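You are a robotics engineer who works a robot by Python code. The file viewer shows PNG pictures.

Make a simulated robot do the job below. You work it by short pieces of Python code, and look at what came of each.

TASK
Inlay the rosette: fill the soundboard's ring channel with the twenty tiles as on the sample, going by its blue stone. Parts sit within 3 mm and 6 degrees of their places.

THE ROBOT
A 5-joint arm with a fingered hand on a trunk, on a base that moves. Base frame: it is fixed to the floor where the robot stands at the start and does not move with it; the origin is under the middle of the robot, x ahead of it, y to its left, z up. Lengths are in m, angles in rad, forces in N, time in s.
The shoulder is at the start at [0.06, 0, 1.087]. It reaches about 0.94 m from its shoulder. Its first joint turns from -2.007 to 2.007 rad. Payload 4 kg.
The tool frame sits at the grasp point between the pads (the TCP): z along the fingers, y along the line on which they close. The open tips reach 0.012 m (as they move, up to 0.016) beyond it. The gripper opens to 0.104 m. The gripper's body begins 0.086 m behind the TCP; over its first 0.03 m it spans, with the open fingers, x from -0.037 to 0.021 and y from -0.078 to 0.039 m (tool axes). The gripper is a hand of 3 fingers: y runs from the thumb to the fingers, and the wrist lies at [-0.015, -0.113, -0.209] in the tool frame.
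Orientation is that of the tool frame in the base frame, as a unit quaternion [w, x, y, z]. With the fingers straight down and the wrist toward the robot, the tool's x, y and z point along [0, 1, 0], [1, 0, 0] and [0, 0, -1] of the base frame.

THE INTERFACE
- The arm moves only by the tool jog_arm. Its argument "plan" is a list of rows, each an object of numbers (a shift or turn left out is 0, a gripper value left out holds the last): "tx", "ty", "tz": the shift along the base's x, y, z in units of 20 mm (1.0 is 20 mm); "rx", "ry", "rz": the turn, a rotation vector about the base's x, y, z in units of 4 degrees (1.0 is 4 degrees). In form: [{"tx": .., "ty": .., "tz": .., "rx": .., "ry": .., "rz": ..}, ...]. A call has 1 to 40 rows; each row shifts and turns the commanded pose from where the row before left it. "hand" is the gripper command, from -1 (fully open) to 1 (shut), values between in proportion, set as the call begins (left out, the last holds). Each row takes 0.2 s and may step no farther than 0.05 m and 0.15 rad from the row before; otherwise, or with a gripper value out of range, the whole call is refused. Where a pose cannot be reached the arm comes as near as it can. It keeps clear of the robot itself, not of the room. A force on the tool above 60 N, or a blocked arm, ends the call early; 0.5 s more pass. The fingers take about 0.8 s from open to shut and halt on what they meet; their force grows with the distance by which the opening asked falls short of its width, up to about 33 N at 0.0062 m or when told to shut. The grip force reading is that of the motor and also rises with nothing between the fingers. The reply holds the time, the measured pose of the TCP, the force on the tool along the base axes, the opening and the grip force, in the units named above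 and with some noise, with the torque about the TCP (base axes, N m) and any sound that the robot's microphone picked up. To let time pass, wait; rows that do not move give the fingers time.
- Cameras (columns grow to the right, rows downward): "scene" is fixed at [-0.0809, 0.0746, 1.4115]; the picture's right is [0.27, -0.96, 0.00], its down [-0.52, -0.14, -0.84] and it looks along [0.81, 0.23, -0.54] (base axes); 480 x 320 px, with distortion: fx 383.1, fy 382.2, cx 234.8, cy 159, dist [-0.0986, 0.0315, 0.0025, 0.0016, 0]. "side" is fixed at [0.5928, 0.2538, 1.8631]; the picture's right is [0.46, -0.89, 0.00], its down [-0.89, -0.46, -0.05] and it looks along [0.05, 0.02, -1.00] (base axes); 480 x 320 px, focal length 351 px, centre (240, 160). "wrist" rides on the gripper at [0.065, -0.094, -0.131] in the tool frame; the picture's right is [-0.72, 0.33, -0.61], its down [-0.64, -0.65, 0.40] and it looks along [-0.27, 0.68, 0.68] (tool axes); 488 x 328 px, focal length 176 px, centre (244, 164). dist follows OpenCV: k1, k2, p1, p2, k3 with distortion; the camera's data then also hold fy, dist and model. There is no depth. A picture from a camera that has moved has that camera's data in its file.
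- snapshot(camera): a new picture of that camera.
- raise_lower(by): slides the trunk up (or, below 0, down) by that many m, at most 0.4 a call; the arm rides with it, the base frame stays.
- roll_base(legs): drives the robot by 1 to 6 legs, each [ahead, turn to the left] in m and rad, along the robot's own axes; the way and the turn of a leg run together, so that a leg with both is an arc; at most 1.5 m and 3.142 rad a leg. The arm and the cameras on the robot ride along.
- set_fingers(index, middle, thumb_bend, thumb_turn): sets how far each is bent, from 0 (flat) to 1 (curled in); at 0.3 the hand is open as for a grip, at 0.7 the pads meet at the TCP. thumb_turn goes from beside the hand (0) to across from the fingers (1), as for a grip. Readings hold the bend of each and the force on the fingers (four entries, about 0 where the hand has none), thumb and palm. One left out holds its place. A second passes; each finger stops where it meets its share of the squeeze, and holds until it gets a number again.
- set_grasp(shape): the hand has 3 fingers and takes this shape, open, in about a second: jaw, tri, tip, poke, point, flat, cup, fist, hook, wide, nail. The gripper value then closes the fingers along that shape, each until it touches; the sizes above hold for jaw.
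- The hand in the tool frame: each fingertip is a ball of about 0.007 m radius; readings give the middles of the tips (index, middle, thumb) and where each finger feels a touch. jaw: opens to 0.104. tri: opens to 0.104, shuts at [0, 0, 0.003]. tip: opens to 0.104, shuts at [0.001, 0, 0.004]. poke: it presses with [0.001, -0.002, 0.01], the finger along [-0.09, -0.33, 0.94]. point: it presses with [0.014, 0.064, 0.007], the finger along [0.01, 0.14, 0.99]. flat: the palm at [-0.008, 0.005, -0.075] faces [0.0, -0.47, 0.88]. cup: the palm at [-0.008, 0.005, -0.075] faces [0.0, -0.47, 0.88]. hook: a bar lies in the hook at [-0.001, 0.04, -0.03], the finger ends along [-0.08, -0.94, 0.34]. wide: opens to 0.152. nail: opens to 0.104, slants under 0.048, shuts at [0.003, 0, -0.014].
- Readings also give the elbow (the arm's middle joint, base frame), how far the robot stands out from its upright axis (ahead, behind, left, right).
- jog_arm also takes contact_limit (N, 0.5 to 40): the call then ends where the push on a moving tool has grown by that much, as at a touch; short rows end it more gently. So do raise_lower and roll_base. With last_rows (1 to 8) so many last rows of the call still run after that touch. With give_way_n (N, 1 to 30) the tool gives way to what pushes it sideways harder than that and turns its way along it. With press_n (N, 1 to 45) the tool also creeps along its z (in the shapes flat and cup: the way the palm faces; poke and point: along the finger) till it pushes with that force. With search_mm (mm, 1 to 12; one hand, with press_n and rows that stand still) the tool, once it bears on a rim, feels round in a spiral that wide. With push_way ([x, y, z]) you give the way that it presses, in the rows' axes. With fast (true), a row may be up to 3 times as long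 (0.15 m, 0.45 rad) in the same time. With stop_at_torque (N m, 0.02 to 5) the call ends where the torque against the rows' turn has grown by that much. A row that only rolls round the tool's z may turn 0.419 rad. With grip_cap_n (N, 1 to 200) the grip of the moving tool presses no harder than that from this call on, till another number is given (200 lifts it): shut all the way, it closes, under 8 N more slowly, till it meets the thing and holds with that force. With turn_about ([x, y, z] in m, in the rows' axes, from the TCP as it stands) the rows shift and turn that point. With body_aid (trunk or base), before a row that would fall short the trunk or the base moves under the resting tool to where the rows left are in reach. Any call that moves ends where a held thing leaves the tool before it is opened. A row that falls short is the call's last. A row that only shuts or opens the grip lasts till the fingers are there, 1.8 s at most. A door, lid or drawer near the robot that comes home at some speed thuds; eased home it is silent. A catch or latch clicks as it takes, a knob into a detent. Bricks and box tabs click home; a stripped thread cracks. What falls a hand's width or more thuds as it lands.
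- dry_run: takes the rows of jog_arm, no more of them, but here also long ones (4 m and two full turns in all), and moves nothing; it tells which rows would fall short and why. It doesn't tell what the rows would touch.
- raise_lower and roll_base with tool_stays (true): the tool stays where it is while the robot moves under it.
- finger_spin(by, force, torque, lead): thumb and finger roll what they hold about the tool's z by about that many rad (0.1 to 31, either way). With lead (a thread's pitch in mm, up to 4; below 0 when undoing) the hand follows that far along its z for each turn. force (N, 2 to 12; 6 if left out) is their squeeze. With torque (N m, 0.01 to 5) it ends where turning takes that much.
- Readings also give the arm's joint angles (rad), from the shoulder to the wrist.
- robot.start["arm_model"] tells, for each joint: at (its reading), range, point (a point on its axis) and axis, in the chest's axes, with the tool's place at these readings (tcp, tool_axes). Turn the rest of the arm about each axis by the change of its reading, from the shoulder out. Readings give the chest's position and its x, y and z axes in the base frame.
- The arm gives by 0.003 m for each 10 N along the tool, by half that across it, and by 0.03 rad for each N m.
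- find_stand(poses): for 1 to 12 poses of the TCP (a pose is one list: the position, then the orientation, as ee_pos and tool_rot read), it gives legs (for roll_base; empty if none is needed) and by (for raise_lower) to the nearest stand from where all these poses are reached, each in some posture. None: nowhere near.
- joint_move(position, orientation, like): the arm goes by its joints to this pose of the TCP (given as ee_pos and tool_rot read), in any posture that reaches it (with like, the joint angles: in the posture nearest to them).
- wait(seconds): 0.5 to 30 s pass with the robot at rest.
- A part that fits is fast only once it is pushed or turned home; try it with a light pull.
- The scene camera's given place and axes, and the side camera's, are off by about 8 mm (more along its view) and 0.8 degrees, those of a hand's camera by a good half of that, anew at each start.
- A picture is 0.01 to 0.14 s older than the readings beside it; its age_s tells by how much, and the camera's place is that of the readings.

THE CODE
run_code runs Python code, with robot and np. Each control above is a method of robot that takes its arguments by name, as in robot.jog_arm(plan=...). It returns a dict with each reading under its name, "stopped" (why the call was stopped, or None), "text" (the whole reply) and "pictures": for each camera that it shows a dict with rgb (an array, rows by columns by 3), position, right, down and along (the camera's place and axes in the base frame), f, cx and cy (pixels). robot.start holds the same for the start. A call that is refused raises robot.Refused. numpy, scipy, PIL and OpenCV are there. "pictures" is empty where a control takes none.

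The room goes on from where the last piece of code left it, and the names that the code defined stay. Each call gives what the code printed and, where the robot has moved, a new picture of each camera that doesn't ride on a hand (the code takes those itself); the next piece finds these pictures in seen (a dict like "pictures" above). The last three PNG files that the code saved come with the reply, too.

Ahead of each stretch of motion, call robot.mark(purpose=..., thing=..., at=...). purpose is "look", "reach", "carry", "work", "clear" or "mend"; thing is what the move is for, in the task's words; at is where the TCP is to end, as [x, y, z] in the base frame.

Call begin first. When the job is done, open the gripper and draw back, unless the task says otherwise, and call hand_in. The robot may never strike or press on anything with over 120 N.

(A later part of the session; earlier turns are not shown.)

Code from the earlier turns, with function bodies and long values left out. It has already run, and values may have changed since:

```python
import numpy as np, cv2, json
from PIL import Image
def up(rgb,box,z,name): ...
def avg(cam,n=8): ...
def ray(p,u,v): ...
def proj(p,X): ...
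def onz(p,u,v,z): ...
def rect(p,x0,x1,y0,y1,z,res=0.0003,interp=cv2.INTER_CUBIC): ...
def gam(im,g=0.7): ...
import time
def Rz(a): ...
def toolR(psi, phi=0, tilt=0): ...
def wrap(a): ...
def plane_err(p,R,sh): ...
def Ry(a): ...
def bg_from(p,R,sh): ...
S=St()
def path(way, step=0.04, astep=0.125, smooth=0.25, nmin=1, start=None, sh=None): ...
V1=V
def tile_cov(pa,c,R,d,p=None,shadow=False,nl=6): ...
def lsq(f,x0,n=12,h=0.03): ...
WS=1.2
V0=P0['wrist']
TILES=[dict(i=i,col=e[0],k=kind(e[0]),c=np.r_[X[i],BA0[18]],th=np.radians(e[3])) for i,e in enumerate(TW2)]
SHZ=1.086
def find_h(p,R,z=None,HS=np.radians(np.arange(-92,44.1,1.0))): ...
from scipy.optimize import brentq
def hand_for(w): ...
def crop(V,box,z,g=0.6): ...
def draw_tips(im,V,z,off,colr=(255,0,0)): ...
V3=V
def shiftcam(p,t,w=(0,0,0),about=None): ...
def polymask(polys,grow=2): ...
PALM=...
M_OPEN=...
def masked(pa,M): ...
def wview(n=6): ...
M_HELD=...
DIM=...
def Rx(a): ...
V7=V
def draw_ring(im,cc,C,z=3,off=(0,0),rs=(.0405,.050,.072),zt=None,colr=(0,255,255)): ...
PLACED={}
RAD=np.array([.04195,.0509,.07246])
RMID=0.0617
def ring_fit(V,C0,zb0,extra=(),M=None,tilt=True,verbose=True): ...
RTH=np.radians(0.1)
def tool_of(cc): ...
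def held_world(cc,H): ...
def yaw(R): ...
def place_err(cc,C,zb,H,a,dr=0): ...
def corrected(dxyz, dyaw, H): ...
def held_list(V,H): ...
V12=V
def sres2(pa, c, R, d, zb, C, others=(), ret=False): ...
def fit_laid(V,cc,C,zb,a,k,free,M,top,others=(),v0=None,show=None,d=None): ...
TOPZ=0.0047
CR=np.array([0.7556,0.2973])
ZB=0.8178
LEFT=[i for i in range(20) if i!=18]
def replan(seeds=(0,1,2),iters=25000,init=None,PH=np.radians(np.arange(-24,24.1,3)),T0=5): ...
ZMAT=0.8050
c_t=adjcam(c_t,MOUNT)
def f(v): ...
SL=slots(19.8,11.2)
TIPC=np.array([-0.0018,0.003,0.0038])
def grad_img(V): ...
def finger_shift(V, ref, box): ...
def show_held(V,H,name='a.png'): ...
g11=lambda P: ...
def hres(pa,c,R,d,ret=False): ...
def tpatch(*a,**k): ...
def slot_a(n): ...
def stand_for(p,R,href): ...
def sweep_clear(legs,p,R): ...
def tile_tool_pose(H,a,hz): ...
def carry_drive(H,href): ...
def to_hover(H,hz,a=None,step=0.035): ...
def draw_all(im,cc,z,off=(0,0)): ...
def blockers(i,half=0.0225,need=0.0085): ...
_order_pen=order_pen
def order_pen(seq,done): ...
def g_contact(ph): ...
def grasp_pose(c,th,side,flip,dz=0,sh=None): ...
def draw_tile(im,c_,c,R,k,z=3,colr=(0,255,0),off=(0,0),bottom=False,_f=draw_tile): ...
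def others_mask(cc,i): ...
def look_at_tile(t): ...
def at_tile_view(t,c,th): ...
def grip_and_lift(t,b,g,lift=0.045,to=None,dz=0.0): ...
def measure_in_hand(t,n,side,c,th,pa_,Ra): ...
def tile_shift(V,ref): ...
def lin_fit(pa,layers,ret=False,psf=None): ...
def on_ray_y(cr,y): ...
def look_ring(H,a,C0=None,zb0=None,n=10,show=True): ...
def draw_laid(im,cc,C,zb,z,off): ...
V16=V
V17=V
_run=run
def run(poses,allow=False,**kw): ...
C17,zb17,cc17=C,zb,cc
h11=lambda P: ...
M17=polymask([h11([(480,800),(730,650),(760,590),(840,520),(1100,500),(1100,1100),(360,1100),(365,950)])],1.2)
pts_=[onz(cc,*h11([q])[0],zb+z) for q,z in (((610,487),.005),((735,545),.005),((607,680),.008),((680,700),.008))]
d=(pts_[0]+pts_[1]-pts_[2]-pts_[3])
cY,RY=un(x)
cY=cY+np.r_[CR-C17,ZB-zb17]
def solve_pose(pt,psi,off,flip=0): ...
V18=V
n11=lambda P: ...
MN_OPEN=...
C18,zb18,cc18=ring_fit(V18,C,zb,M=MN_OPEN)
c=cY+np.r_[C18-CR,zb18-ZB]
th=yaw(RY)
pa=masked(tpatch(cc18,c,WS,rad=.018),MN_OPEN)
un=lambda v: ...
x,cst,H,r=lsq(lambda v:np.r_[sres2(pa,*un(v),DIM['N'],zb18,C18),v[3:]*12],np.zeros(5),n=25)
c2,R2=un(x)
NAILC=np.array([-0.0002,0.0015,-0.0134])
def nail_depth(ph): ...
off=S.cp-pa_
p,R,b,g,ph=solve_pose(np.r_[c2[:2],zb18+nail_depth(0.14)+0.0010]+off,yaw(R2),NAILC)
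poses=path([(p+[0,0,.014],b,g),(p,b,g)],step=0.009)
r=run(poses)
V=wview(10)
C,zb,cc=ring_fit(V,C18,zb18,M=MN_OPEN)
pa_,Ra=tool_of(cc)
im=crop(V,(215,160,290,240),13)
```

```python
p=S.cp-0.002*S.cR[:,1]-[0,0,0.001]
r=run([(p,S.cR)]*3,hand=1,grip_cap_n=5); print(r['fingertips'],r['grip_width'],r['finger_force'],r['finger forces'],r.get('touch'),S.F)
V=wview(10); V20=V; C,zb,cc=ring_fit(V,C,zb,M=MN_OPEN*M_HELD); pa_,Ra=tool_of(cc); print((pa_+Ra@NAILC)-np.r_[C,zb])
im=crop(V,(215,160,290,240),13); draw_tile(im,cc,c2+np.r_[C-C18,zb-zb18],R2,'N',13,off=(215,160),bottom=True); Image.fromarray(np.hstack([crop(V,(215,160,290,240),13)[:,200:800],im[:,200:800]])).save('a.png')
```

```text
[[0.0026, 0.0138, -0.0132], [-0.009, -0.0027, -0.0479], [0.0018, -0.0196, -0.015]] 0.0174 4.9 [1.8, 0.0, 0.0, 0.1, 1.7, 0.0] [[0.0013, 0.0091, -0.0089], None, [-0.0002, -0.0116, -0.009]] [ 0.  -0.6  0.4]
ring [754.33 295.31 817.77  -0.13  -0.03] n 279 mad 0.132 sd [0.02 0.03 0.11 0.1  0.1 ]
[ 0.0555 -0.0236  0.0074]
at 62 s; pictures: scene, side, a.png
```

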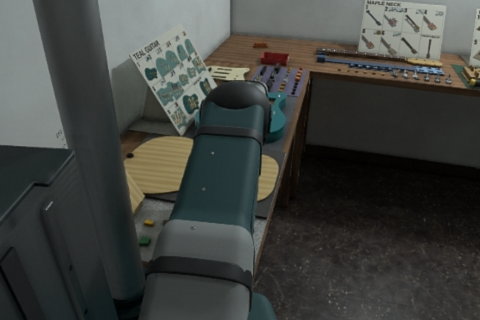

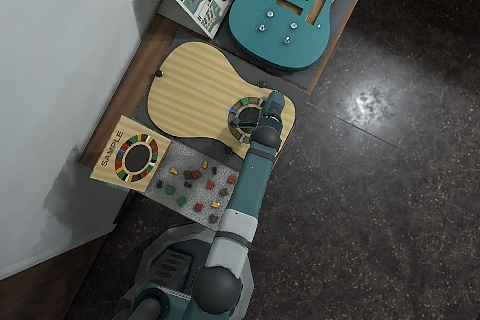

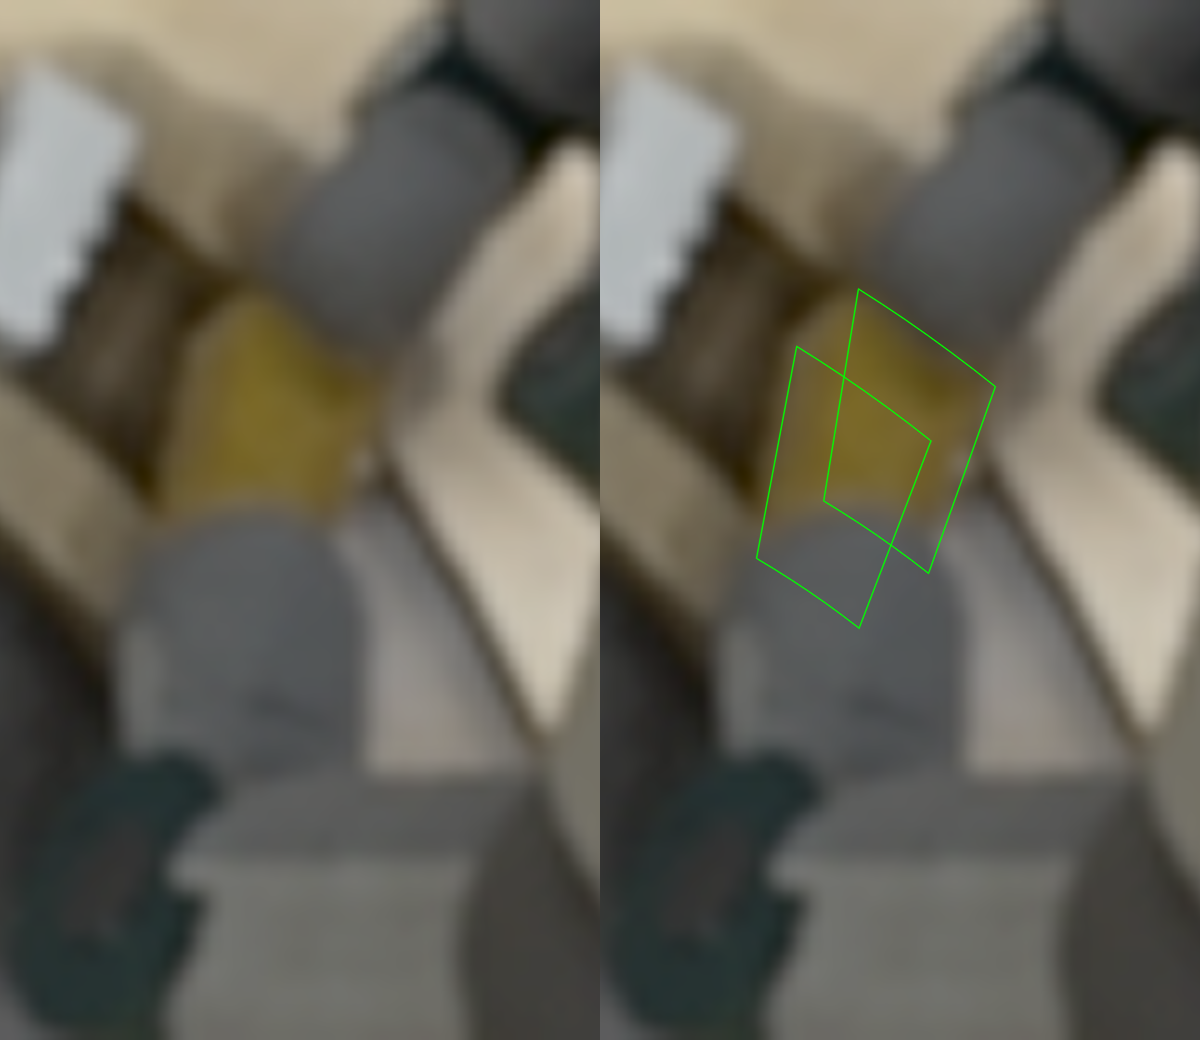

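```python
cw=c2+np.r_[C-C18,zb-zb18]
H_=dict(i=9,n=5,k='N',cr=Ra.T@(cw-pa_),Rr=Ra.T@R2,side=0,col='Y'); pit=-np.arcsin(R2[2,0]); print(H_['cr']*1e3,np.degrees(pit))
def pose_for_tile(c,a,H,sh=None):
    sh=S.sh if sh is None else sh
    def P(e):
        R=Rz(a)@Rx(e)@Ry(H.get('pitch',0))@H['Rr'].T; return c-R@H['cr'],R
    e=brentq(lambda e:plane_err(*P(e),sh),-.5,.5); p,R=P(e); b,g,_=bg_from(p,R,sh)
    return p,R,b,g,e
H_['pitch']=pit
a=slot_a(5); a1=a-0.0005/RMID
d=np.r_[C+(RMID+0.0002)*np.array([np.cos(a1),np.sin(a1)])-cw[:2],0]; dy=wrap(a1-yaw(R2)); print(d,np.degrees(dy))
w1=corrected(d*[0.3,0.55,0]+[0,0,0.0012],dy*.5,H_); w2=corrected(d+[0,0,0.0006],dy,H_); print(np.degrees(w2[4]))
robot.mark(purpose='mend',thing='yellow tile',at=w2[0].tolist())
poses=path([(w1[0],w1[2],w1[3]),(w2[0],w2[2],w2[3])],step=0.004,astep=0.04); r=run(poses); print(len(poses),r['fingertips'],r['finger forces'],r.get('touch'),S.F)
MN_HELD=polymask([[(215+(x+200)/13,160+y/13) for x,y in P] for P in ([(118,640),(135,560),(190,515),(290,505),(345,560),(368,640),(370,775),(540,765),(600,560),(500,400),(600,270),(900,0),(900,1300),(30,1300),(10,900),(120,765)],[(272,275),(300,340),(370,378),(430,335),(530,170),(700,0),(500,-150),(360,110),(310,200)])]+[PALM],1.5)
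def look_ring(H,a,C0=None,zb0=None,n=10,show=True):
    V=wview(n); C,zb,cc=ring_fit(V,CR if C0 is None else C0,ZB if zb0 is None else zb0,held_list(V,H),M=MN_HELD); e=place_err(cc,C,zb,H,a)
    if show:
        bx=(210,155,290,240); im=crop(V,bx,9); im2=im.copy(); draw_ring(im2,cc,C,9,bx[:2],RAD,zb); draw_tile(im2,cc,*held_world(cc,H),H['k'],9,off=bx[:2],bottom=True); draw_laid(im2,cc,C,zb,9,bx[:2])
        Image.fromarray(np.hstack([im,im2])).save('a.png')
    return V,cc,C,zb,e
V,cc,C,zb,e=look_ring(H_,a,C,zb)
```

```text
[-1.0087  1.8989 -8.598 ] 10.883633206582864
[0.0051 0.0129 0.    ] -7.339552057405767
6.850376509500102
6 [[0.003, 0.015, -0.0125], [-0.0095, -0.0028, -0.0561], [0.0028, -0.0172, -0.0145]] [6.2, 0.1, 0.1, 0.0, 6.7, 0.0] [[0.0001, 0.0099, -0.0076], None, [-0.0011, -0.0111, -0.0088]] [-0.5 -0.5  1.3]
ring [754.09 296.   817.38  -0.05   0.05] n 217 mad 0.114 sd [0.05 0.03 0.17 0.12 0.16]
tile off: radial -0.97 tang -0.43 mm, yaw 0.9 deg, bottom over board -1.05 mm, tilt [-11.    6.7]
at 64 s; pictures: scene, side, a.png
```

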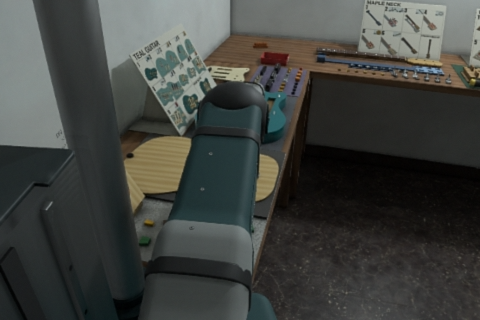

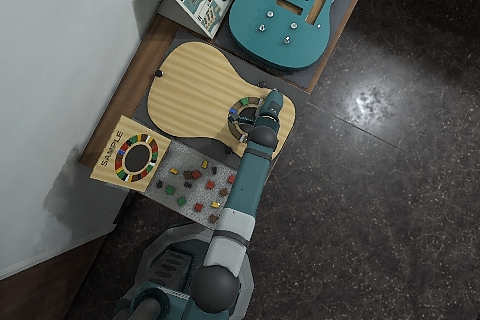

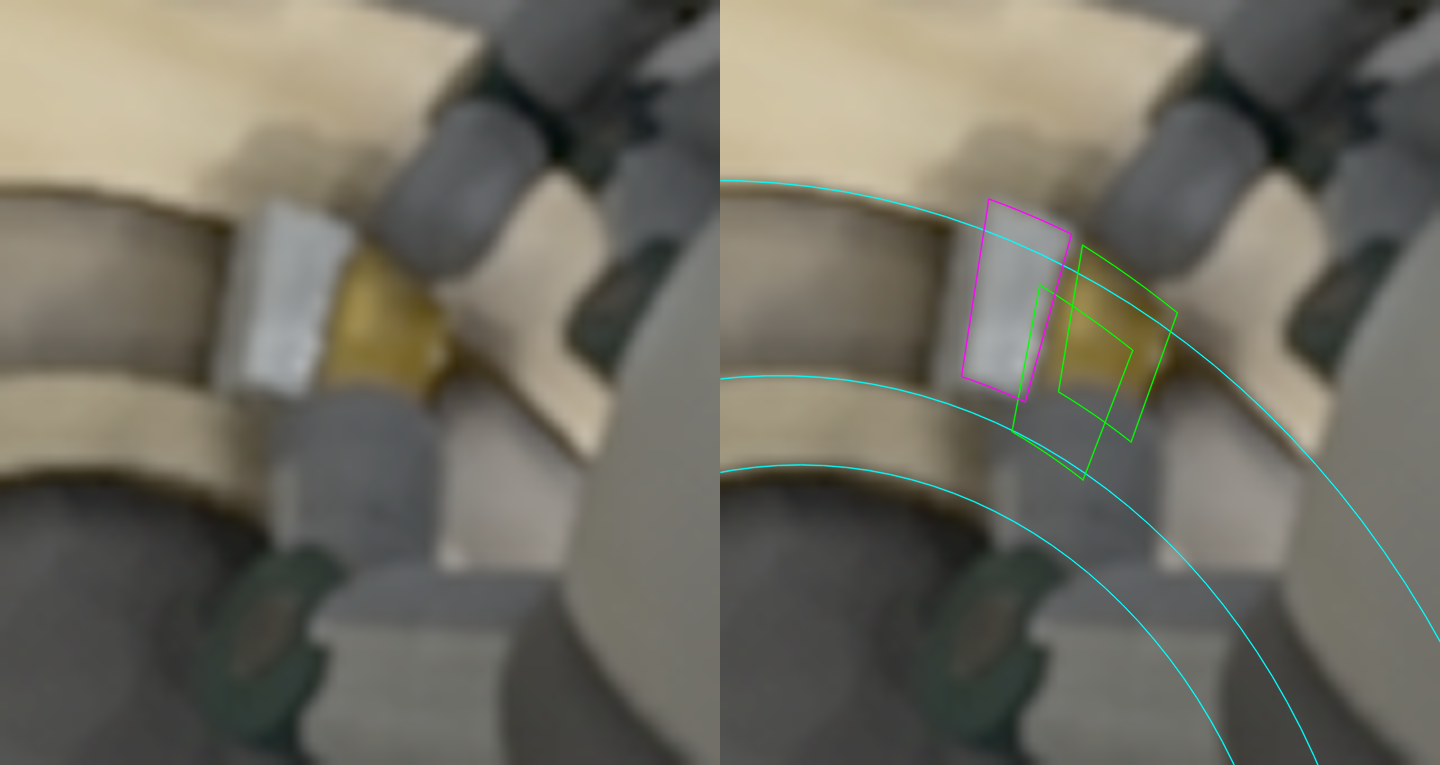

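```python
u=np.array([np.cos(a),np.sin(a),0]); tn=np.array([-u[1],u[0],0]); p=S.cp+0.0011*u+0.0003*tn-[0,0,0.0003]
r=run([((S.cp+p)/2,S.cR),(p,S.cR)]); print(r['fingertips'],r['finger forces'],r.get('touch'),S.F)
V,cc,C,zb,e=look_ring(H_,a,C,zb); Image.open('a.png').save('b.png')
robot.mark(purpose='clear',thing='yellow tile',at=p.tolist())
r=run([(p,S.cR)]*2,hand=hand_for(0.029)); print(r['fingertips'],r['finger forces'],r.get('touch'),S.F)
def look_laid(n,a,C0,zb0,nn=10):
    V=wview(nn); PLACED[n]=dict(PLACED.get(n,{}),xy=RMID*np.array([np.cos(a),np.sin(a)]),th=a,a=a)
    C,zb,cc=ring_fit(V,C0,zb0,M=MN_OPEN*MN_HELD)
    bx=(210,155,290,240); im=crop(V,bx,9); im2=im.copy(); draw_ring(im2,cc,C,9,bx[:2],RAD,zb); draw_laid(im2,cc,C,zb,9,bx[:2])
    Image.fromarray(np.hstack([im,im2])).save('a.png'); return V,cc,C,zb
V,cc,C,zb=look_laid(5,a,C,zb)
```

```text
[[0.003, 0.015, -0.0125], [-0.0095, -0.0028, -0.0561], [0.0017, -0.0172, -0.0155]] [6.3, 0.0, 0.1, 0.0, 6.7, 0.1] [[-0.0002, 0.0097, -0.008], None, [-0.0012, -0.011, -0.0073]] [-1.1 -1.4  0.3]
ring [753.97 295.93 817.39  -0.14   0.08] n 215 mad 0.122 sd [0.05 0.03 0.17 0.13 0.17]
tile off: radial -0.81 tang -0.19 mm, yaw 0.9 deg, bottom over board -1.10 mm, tilt [-11.    6.6]
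[[0.0015, 0.022, -0.0127], [-0.009, -0.0039, -0.0471], [0.0016, -0.0231, -0.015]] [0.0, 0.0, 0.1, 0.1, 0.0, 0.0] None [1.  0.6 0.3]
ring [754.1  295.02 818.01  -0.02   0.07] n 200 mad 0.116 sd [0.05 0.03 0.18 0.12 0.17]
at 66 s; pictures: scene, side, b.png, a.png
```

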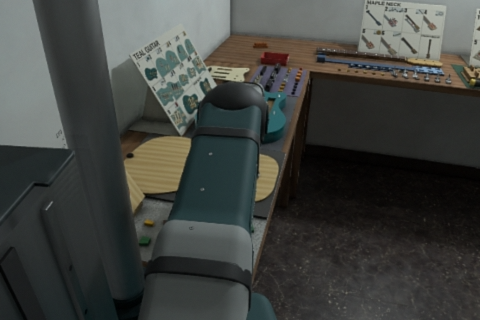

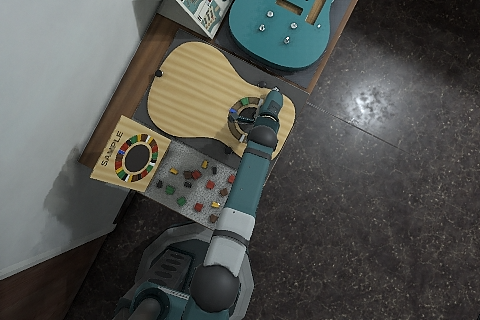

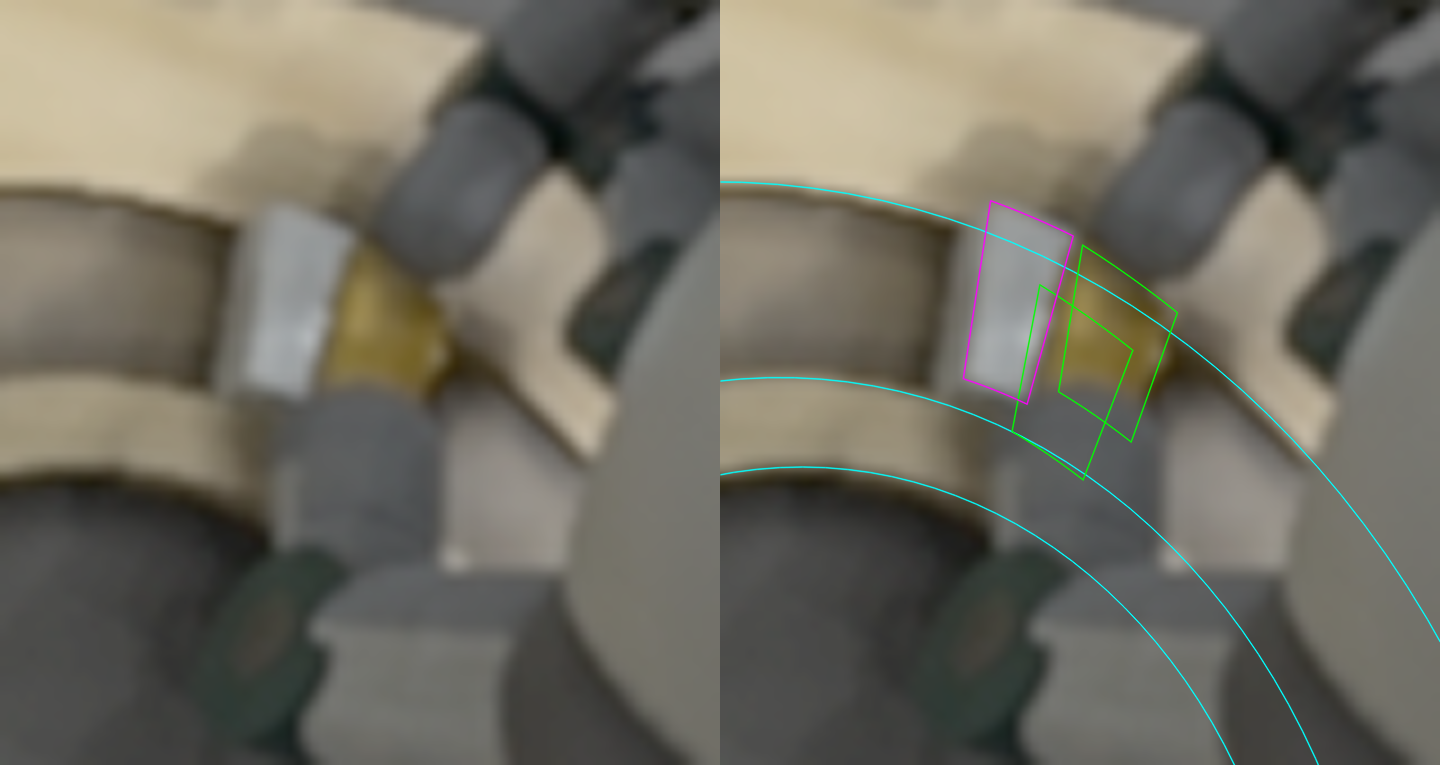

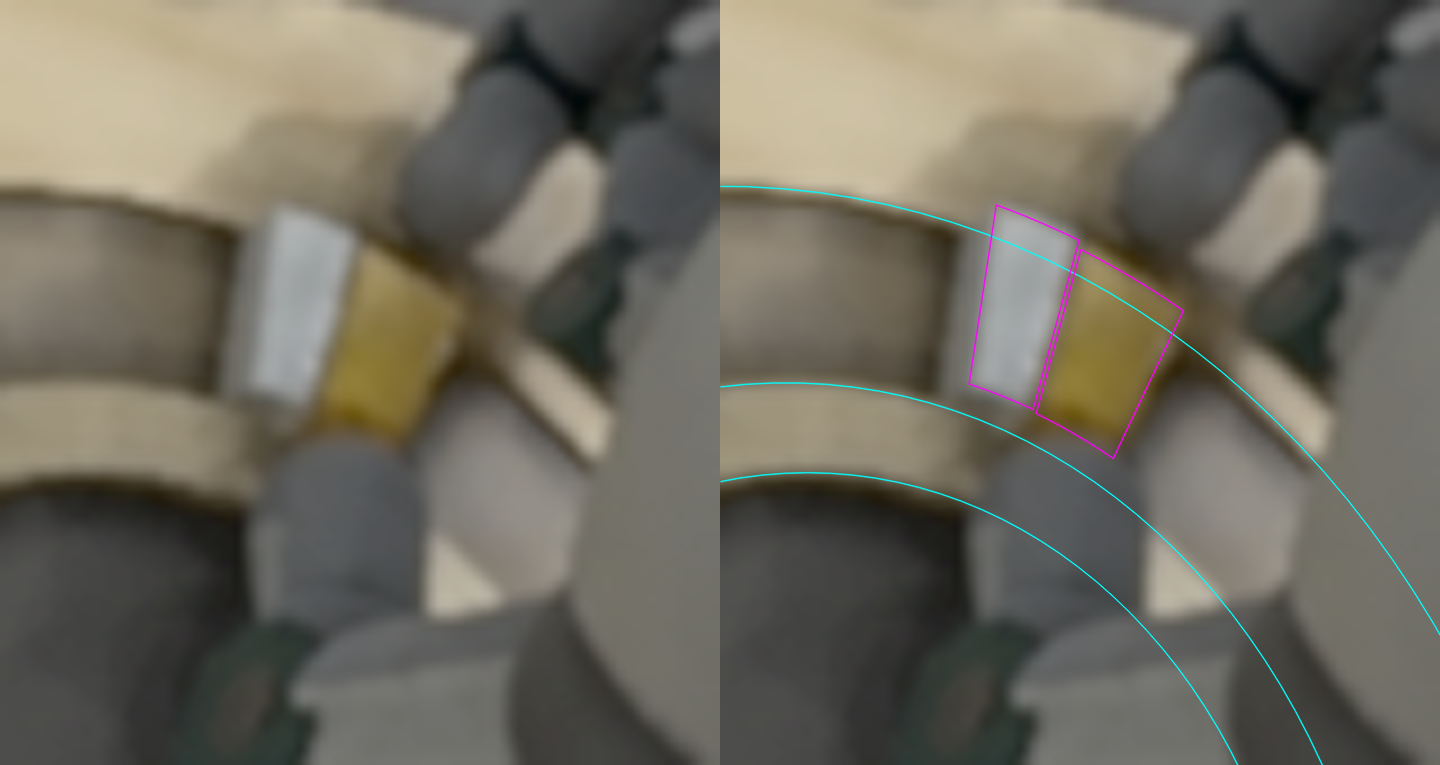

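```python
def onx(u,v,x):
    d=ray(c_t,u,v); return c_t['position']+d*(x-c_t['position'][0])/d[0]
print('middle knuckle',onx(274,189.5,-0.0118)-[-.0018,.003,0],'middle next joint',onx(287,160,-0.0118)-[-.0018,.003,0],'index DIP',onx(269,162,0.0005)-[-.0018,.003,0],'thumb IP',onx(237,243,0.0)-[-.0018,.003,0])
Vopen=V
S.cp=tool_of(cc)[0]+np.r_[CR-C,ZB-zb]
b,g,az=bg_from(S.cp,S.cR,S.sh); p=S.cp+[-0.002,0.0,0.03]
robot.mark(purpose='clear',thing='yellow tile',at=p.tolist())
r=run(path([(p,b,g)],step=0.015))
V,cc,C,zb=look_laid(5,a,C,zb)
def neighbours(n,C,zb):
    out=[]; j=SL[n]['j']
    for m,stone in ((n-1,j==0),(n+1,j==4)):
        if stone:
            aa=RTH+np.pi/2-SL[n]['q']*np.pi/2-(np.pi/2 if m>n else 0); out.append((np.r_[C+RMID*np.array([np.cos(aa),np.sin(aa)]),zb+.0056-.004],Rz(aa),DIM['S']))
        elif m in PLACED: out.append((np.r_[C+PLACED[m]['xy'],zb+TOPZ-.004],Rz(PLACED[m]['th']),DIM[SL[m]['k']]))
    return out
for free in [(0,1,2),(1,2,3),(1,2,4)]: print(free,*fit_laid(V,cc,C,zb,a,'N',free,MN_OPEN,TOPZ,neighbours(5,C,zb),show='b.png' if free==(0,1,2) else None))
```

```text
middle knuckle [-0.01    0.0079 -0.0253] middle next joint [-0.01    0.0456 -0.0331] index DIP [ 0.0023  0.0379 -0.021 ] thumb IP [ 0.0018 -0.049  -0.016 ]
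ring [753.75 295.06 816.86   0.05   0.2 ] n 219 mad 0.098 sd [0.14 0.1  0.21 0.16 0.21]
(0, 1, 2) [-1.0254 -1.0122  0.4629  0.      0.    ] 6674.1611891884495
(1, 2, 3) [ 0.     -1.3302  0.5215 -1.5334  0.    ] 6696.992210510548
(1, 2, 4) [ 0.     -1.1624 -0.0764  0.     -2.5745] 6778.412758176694
at 67 s; pictures: scene, side, a.png, b.png
```

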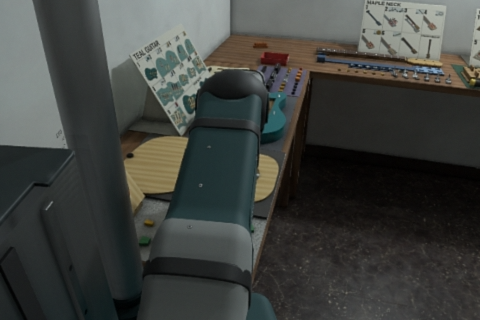

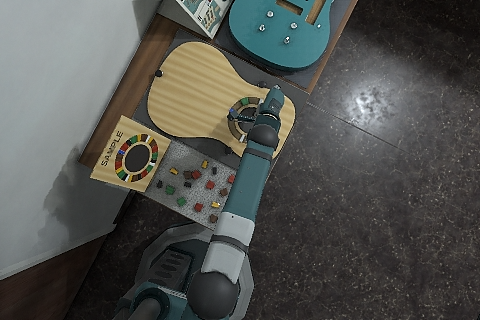

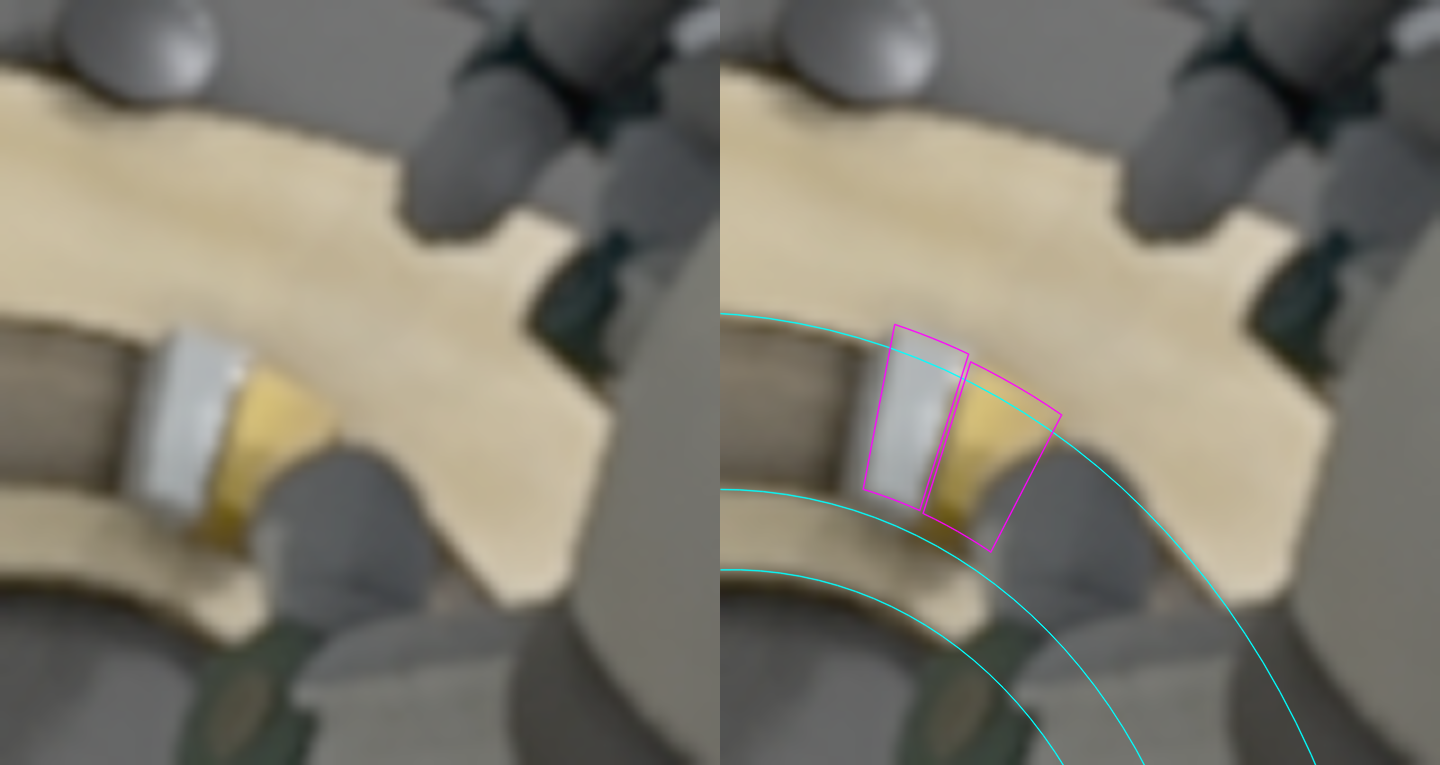

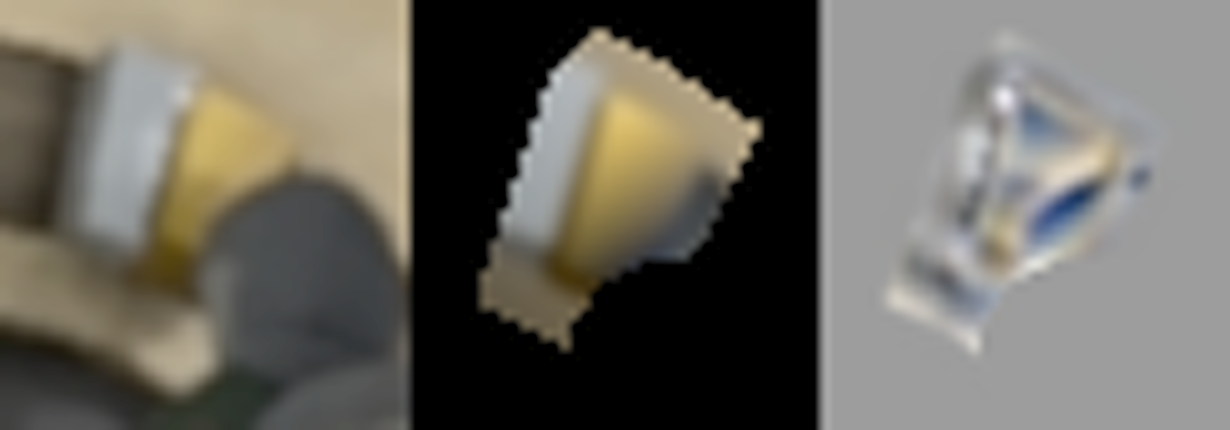

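```python
PLACED[5]['i']=9
Vlast=V; cclast=cc; Clast=C; zblast=zb
views=[]
for V_,M_ in ((V0,M_OPEN),(V1,M_OPEN),(V3,M_OPEN),(V7,M_HELD),(V12,M_OPEN),(V16,M_HELD),(V18,MN_OPEN),(Vlast,MN_OPEN)):
    Cq,zq,cq=ring_fit(V_,CR if V_ not in () else CR,ZB,M=M_,verbose=False) if False else (None,None,None)
    try:
        keep=dict(PLACED)
        if V_['tp'] is not None and V_.get('t',0)<30: PLACED.clear()
        Cq,zq,cq=ring_fit(V_,CR+(np.array([.004,.001]) if V_.get('t',0)<20 else 0),ZB,M=M_,verbose=False)
    finally: PLACED.update(keep)
    views.append((V_,shiftcam(cq,np.r_[CR-Cq,ZB-zq]*1e3)))
KN=[np.array([0.641,0.3175]),np.array([0.869,0.319])]
ims=[]
for V_,cq in views:
    for kn in KN:
        if (np.r_[kn,ZB]-cq['position'])@cq['along']<0.03: continue
        u=proj(cq,np.r_[kn,ZB+.004])[0]; s_=int(175.6*0.022/((np.r_[kn,ZB]-cq['position'])@cq['along']))
        if not(s_<u[0]<488-s_ and s_<u[1]<328-s_) or (u[0]>275 and u[1]>125): continue
        bx=(int(u[0])-s_,int(u[1])-s_,int(u[0])+s_,int(u[1])+s_); z=360/(2*s_); im=cv2.resize(gam(V_['rgb'][bx[1]:bx[3],bx[0]:bx[2]],.6),(360,360),interpolation=cv2.INTER_CUBIC)
        draw_ring(im,cq,kn,z,bx[:2],(.011,),ZB+.006,(0,255,0)); draw_ring(im,cq,kn,z,bx[:2],(.011,),ZB,(255,0,0)); ims.append(im)
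print(len(ims)); ims+=[ims[0]*0]*(-len(ims)%4)
Image.fromarray(np.vstack([np.hstack(ims[i:i+4]) for i in range(0,len(ims),4)])).save('a.png')
```

```text
10
at 67 s; pictures: a.png
```

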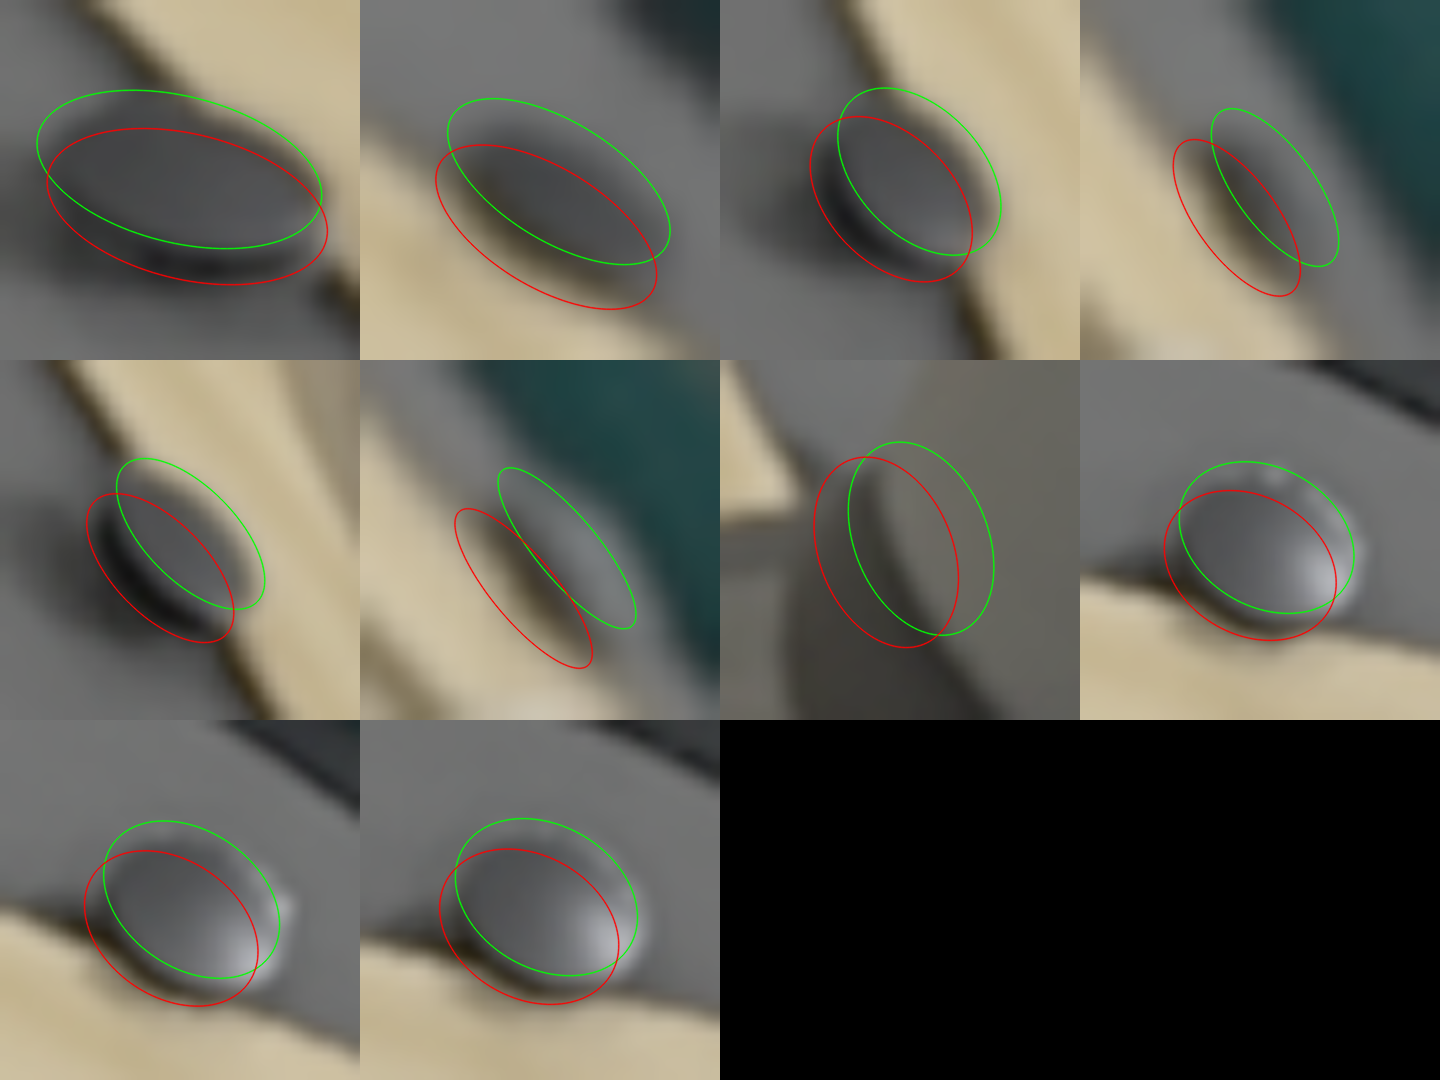

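```python
print('index PIP',onx(286.5,148,0.0005)-[-.0018,.003,0],onx(283,151,0.0005)-[-.0018,.003,0],'thumb IP',onx(246.5,233,0.0)-[-.0018,.003,0])
Image.fromarray(crop(Vopen,(225,105,345,260),7)).save('a.png')
SPH=np.array([[.002,.037,-.021,.008],[.002,.046,-.041,.0095],[.002,-.043,-.025,.012],[-.011,.044,-.035,.010],[0,-.045,-.06,.018],[0,.038,-.07,.013],[-.008,-.055,-.10,.03],[-.008,.015,-.10,.026],[-.012,-.06,-.14,.045],[-.015,-.085,-.175,.05],[-.015,-.113,-.209,.058],[.068,-.102,-.14,.022],[.035,-.10,-.16,.025]])
def room_clear(p,R):
    c=p+SPH[:,:3]@R.T; r=SPH[:,3].copy(); r[:4]-=0.007   # fingers: 5 mm will do where the body needs 12
    n=np.array([0,-.862,.506]); ds=np.maximum.reduce([(c-[0,.484,.819])@n,c[:,2]-.995,.415-c[:,0],c[:,0]-.597,.480-c[:,1]])
    dg=np.maximum.reduce([.915-c[:,0],c[:,2]-.88,.17-c[:,1]]); db=np.maximum(.92-c[:,0],(c-[0,.52,.812])@n)
    return np.min(np.minimum.reduce([ds,dg,db,.71-c[:,1]])-r)
NAILG=np.array([-0.0003,0.003,-0.0088]); NH=0.0048
PITCH={1:np.radians(-9)}
def options(z,PH,tiles,slotsi):
    pk={};pl={}
    for side in (0,1):
        for ph in PH:
            for i in tiles:
                t=TILES[i]; R=toolR(t['th']+side*np.pi,ph,PITCH.get(i,0)); pk[i,side,ph]=find_h(np.r_[t['c'][:2],ZMAT+NH]-R@NAILG,R,z)
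            for n in slotsi:
                a=SL[n]['a']+RTH; R=toolR(a+side*np.pi,ph); pl[n,side,ph]=find_h(np.r_[CR+RMID*np.array([np.cos(a),np.sin(a)]),ZB+.002]-R@NAILG,R,z)
    return {(i,n):np.array([(h1,h2,ph,side,f1,f2,d1,d2) for side in(0,1) for ph in PH for h1,f1,d1 in pk[i,side,ph] for h2,f2,d2 in pl[n,side,ph]]).reshape(-1,8) for i in tiles for n in slotsi if SL[n]['col']==TILES[i]['col']}
for pit_ in (0,-5,-9,-12):
    t=TILES[1]; print(pit_,[round(room_clear(np.r_[t['c'][:2],ZMAT+NH]-toolR(t['th'],ph,np.radians(pit_))@NAILG,toolR(t['th'],ph,np.radians(pit_)))-.007,4) for ph in np.radians([-15,0,15])])
AFTER={3:[0],2:[6],7:[6],1:[2]}
PHS=np.radians(np.arange(-24,18.1,3))
t0=time.time(); PLAN=replan(seeds=(0,1,2,3),PH=PHS); print(time.time()-t0)
```

```text
index PIP [ 0.0023  0.0451 -0.0429] [ 0.0023  0.0433 -0.0388] thumb IP [ 0.0018 -0.0424 -0.0236]
0 [np.float64(0.0026), np.float64(0.0029), np.float64(0.0013)]
-5 [np.float64(0.005), np.float64(0.0057), np.float64(0.0049)]
-9 [np.float64(0.0071), np.float64(0.0079), np.float64(0.0079)]
-12 [np.float64(0.0087), np.float64(0.0095), np.float64(0.0098)]
[1000000.0, 1000000.0, 1000000.0, 1000000.0]
cost 1000000.0 pen 0
Traceback (most recent call last):
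  File "code68", line 25, in <module>
    t0=time.time(); PLAN=replan(seeds=(0,1,2,3),PH=PHS); print(time.time()-t0)
                         ~~~~~~^^^^^^^^^^^^^^^^^^^^^^^^
  File "code43", line 14, in replan
    res=min(rs,key=lambda r:r[0]); show_plan(res,list(PLACED)); return res
                                   ~~~~~~~~~^^^^^^^^^^^^^^^^^^
  File "code17", line 79, in show_plan
    for (i,n),o in zip(res[1],res[2]):
                   ~~~^^^^^^^^^^^^^^^
TypeError: 'float' object is not iterable
at 67 s; pictures: a.png
```

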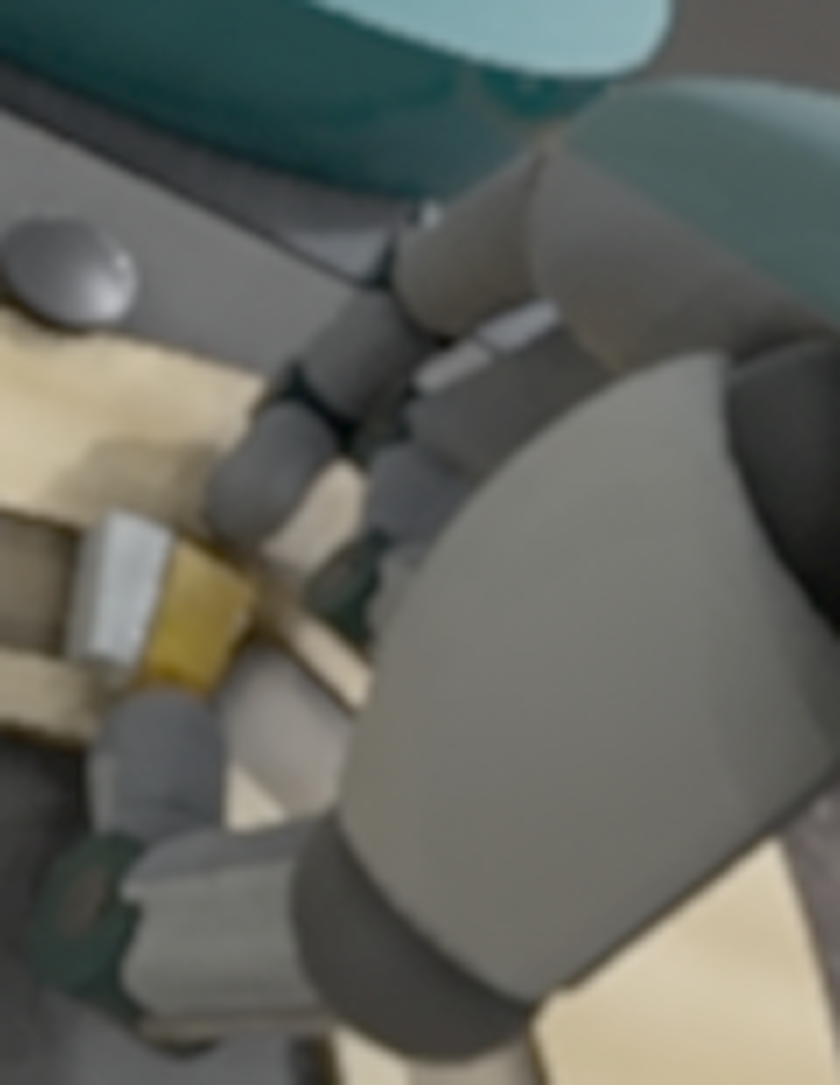

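```python
def table(O):
    for col in 'KYBGR':
        ts=[i for i in LEFT if TILES[i]['col']==col]; ns=[n for n,sl in enumerate(SL) if sl['col']==col and n not in PLACED]
        print(col,'slots',[(n,round(np.degrees(SL[n]['a'])%360)) for n in ns])
        for i in ts:
            print('  ',i,round(np.degrees(TILES[i]['th'])),[(lambda o:'-' if len(o)==0 else (lambda b:f"ph{np.degrees(b[2]):.0f} s{b[3]:.0f} {np.degrees(b[0]):.0f}{'f' if b[4] else ''}>{np.degrees(b[1]):.0f}{'f' if b[5] else ''}")(o[np.argmin(np.abs(o[:,2]))]))(O[i,n]) for n in ns])
O=options(SHZ,PHS,LEFT,[n for n in range(20) if n not in PLACED]); table(O)
t=TILES[0]
for ph in np.radians([0,6,12,18]):
    R=toolR(t['th']+np.pi,ph); print(room_clear(np.r_[t['c'][:2],ZMAT+NH]-R@NAILG,R))
```

```text
K slots [(1, 60), (9, 280), (12, 221), (15, 170)]
   0 195 ['-', '-', 'ph6 s1 -89>-29', 'ph9 s1 -86>-90']
   5 102 ['ph0 s0 2>-15', 'ph-9 s0 -12>13f', 'ph9 s0 16>-29f', '-']
   11 28 ['ph0 s0 -66>-15', 'ph-9 s0 -79>13f', 'ph9 s0 -54>-29f', 'ph9 s1 -58f>-90']
   17 78 ['ph0 s0 -23>-15', 'ph-9 s0 -33>13f', 'ph9 s0 -13>-29f', 'ph9 s1 -17f>-90']
Y slots [(3, 30), (14, 190), (17, 139)]
   1 87 ['ph0 s0 -13>-53', '-', 'ph-12 s0 -30>42']
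   7 190 ['ph9 s0 -81f>-36', 'ph0 s1 -89>-79', '-']
   13 100 ['ph0 s0 -3>-53', 'ph9 s1 4f>-64', 'ph-12 s0 -19>42']
B slots [(4, 14), (6, 335), (13, 205), (19, 104)]
   12 3 ['ph0 s0 -87>-73', '-', 'ph9 s1 -81f>-44', 'ph0 s0 -87>29']
   14 52 ['ph0 s0 -42>-73', '-', 'ph-9 s1 -55f>-74', 'ph0 s0 -42>29']
   16 64 ['ph3 s0 -35>-67', '-', 'ph-9 s1 -49f>-74', 'ph3 s0 -35>33']
   2 119 ['ph0 s0 25>-73', '-', '-', 'ph0 s0 25>29']
G slots [(8, 295), (10, 256), (16, 155)]
   3 97 ['ph-9 s0 -21>27f', 'ph-9 s0 -21>-12f', 'ph-24 s0 -42>42']
   4 156 ['ph-12 s0 41>25f', 'ph-12 s0 41>-15f', 'ph-24 s0 25>42']
   19 196 ['ph-9 s0 -81f>27f', 'ph0 s1 -68>2', '-']
R slots [(0, 76), (7, 315), (11, 236), (18, 124)]
   6 247 ['ph-9 s0 -47f>-13', 'ph-9 s0 -47f>44f', 'ph0 s1 -32>-20', 'ph-9 s0 -47f>34']
   8 271 ['ph-9 s0 -29f>-13', 'ph-9 s0 -29f>44f', 'ph0 s1 -15>-20', 'ph-9 s0 -29f>34']
   10 95 ['ph0 s0 -3>2', 'ph-9 s0 -16>44f', 'ph-9 s0 -16>-34f', 'ph-3 s0 -7>41']
   15 87 ['ph0 s0 -5>2', 'ph-9 s0 -17>44f', 'ph-9 s0 -17>-34f', 'ph-3 s0 -9>41']
0.01252954994703272
0.013690237625658616
0.014791566232072974
0.015821469379596095
at 67 s; pictures: none, as the robot has not moved
```

```python
_options=options
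def options(z,PH,tiles,slotsi):
    O=_options(z,PH,tiles,slotsi)
    return {k:(o if k[1]==6 else o[o[:,2]<np.radians(18.5)]) for k,o in O.items()}
def order_pen(seq,done):
    pen=_order_pen(seq,done); left=set(i for i,n in seq); ns=[n for i,n in seq]
    if 6 in ns and 7 in ns and ns.index(7)<ns.index(6): pen+=30
    for i,n in seq:
        left.discard(i)
        if any(j in left for j in AFTER.get(i,())): pen+=40
    return pen
PHS=np.radians(np.arange(-24,24.1,3))
t0=time.time(); PLAN=replan(seeds=(0,1,2,3,4),PH=PHS); print(time.time()-t0)
```

```text
[np.float64(112.4), np.float64(111.3), np.float64(112.4), np.float64(111.9), np.float64(112.4)]
cost 111.25730398228445 pen 0
tile 19 G  196 -> slot 10 ( 256) side 1 lean    9  h  -56   ->   13  
tile 13 Y  100 -> slot  3 (  30) side 0 lean   12  h   13   ->  -31  
tile  6 R  247 -> slot 11 ( 236) side 1 lean    0  h  -32   ->  -20  
tile 16 B   64 -> slot  6 ( 335) side 0 lean   21  h  -17   ->  -88  
tile 12 B    3 -> slot  4 (  14) side 0 lean    0  h  -87   ->  -73  
tile  0 K  195 -> slot 15 ( 170) side 1 lean   18  h  -75 t ->  -76  
tile  7 Y  190 -> slot 14 ( 190) side 1 lean    9  h  -76   ->  -64  
tile 11 K   28 -> slot  1 (  60) side 0 lean    3  h  -62   ->  -10  
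tile  2 B  119 -> slot 19 ( 104) side 0 lean   -3  h   20   ->   25  
tile  4 G  156 -> slot 16 ( 155) side 0 lean  -24  h   25   ->   42  
tile  5 K  102 -> slot  9 ( 280) side 0 lean    9  h   16   ->   30f 
tile  8 R  271 -> slot  7 ( 315) side 0 lean   -9  h  -29f  ->   44f 
tile 17 K   78 -> slot 12 ( 221) side 1 lean    9  h  -17f  ->  -25  
tile 15 R   87 -> slot  0 (  76) side 0 lean  -15  h  -24   ->  -22  
tile  3 G   97 -> slot  8 ( 295) side 0 lean   -9  h  -21   ->   27f 
tile 14 B   52 -> slot 13 ( 205) side 1 lean   15  h  -29f  ->  -35  
tile  1 Y   87 -> slot 17 ( 139) side 0 lean  -15  h  -33   ->   39  
tile 10 R   95 -> slot 18 ( 124) side 0 lean   -6  h  -12   ->   37  
113.92225670814514
at 67 s; pictures: none, as the robot has not moved
```

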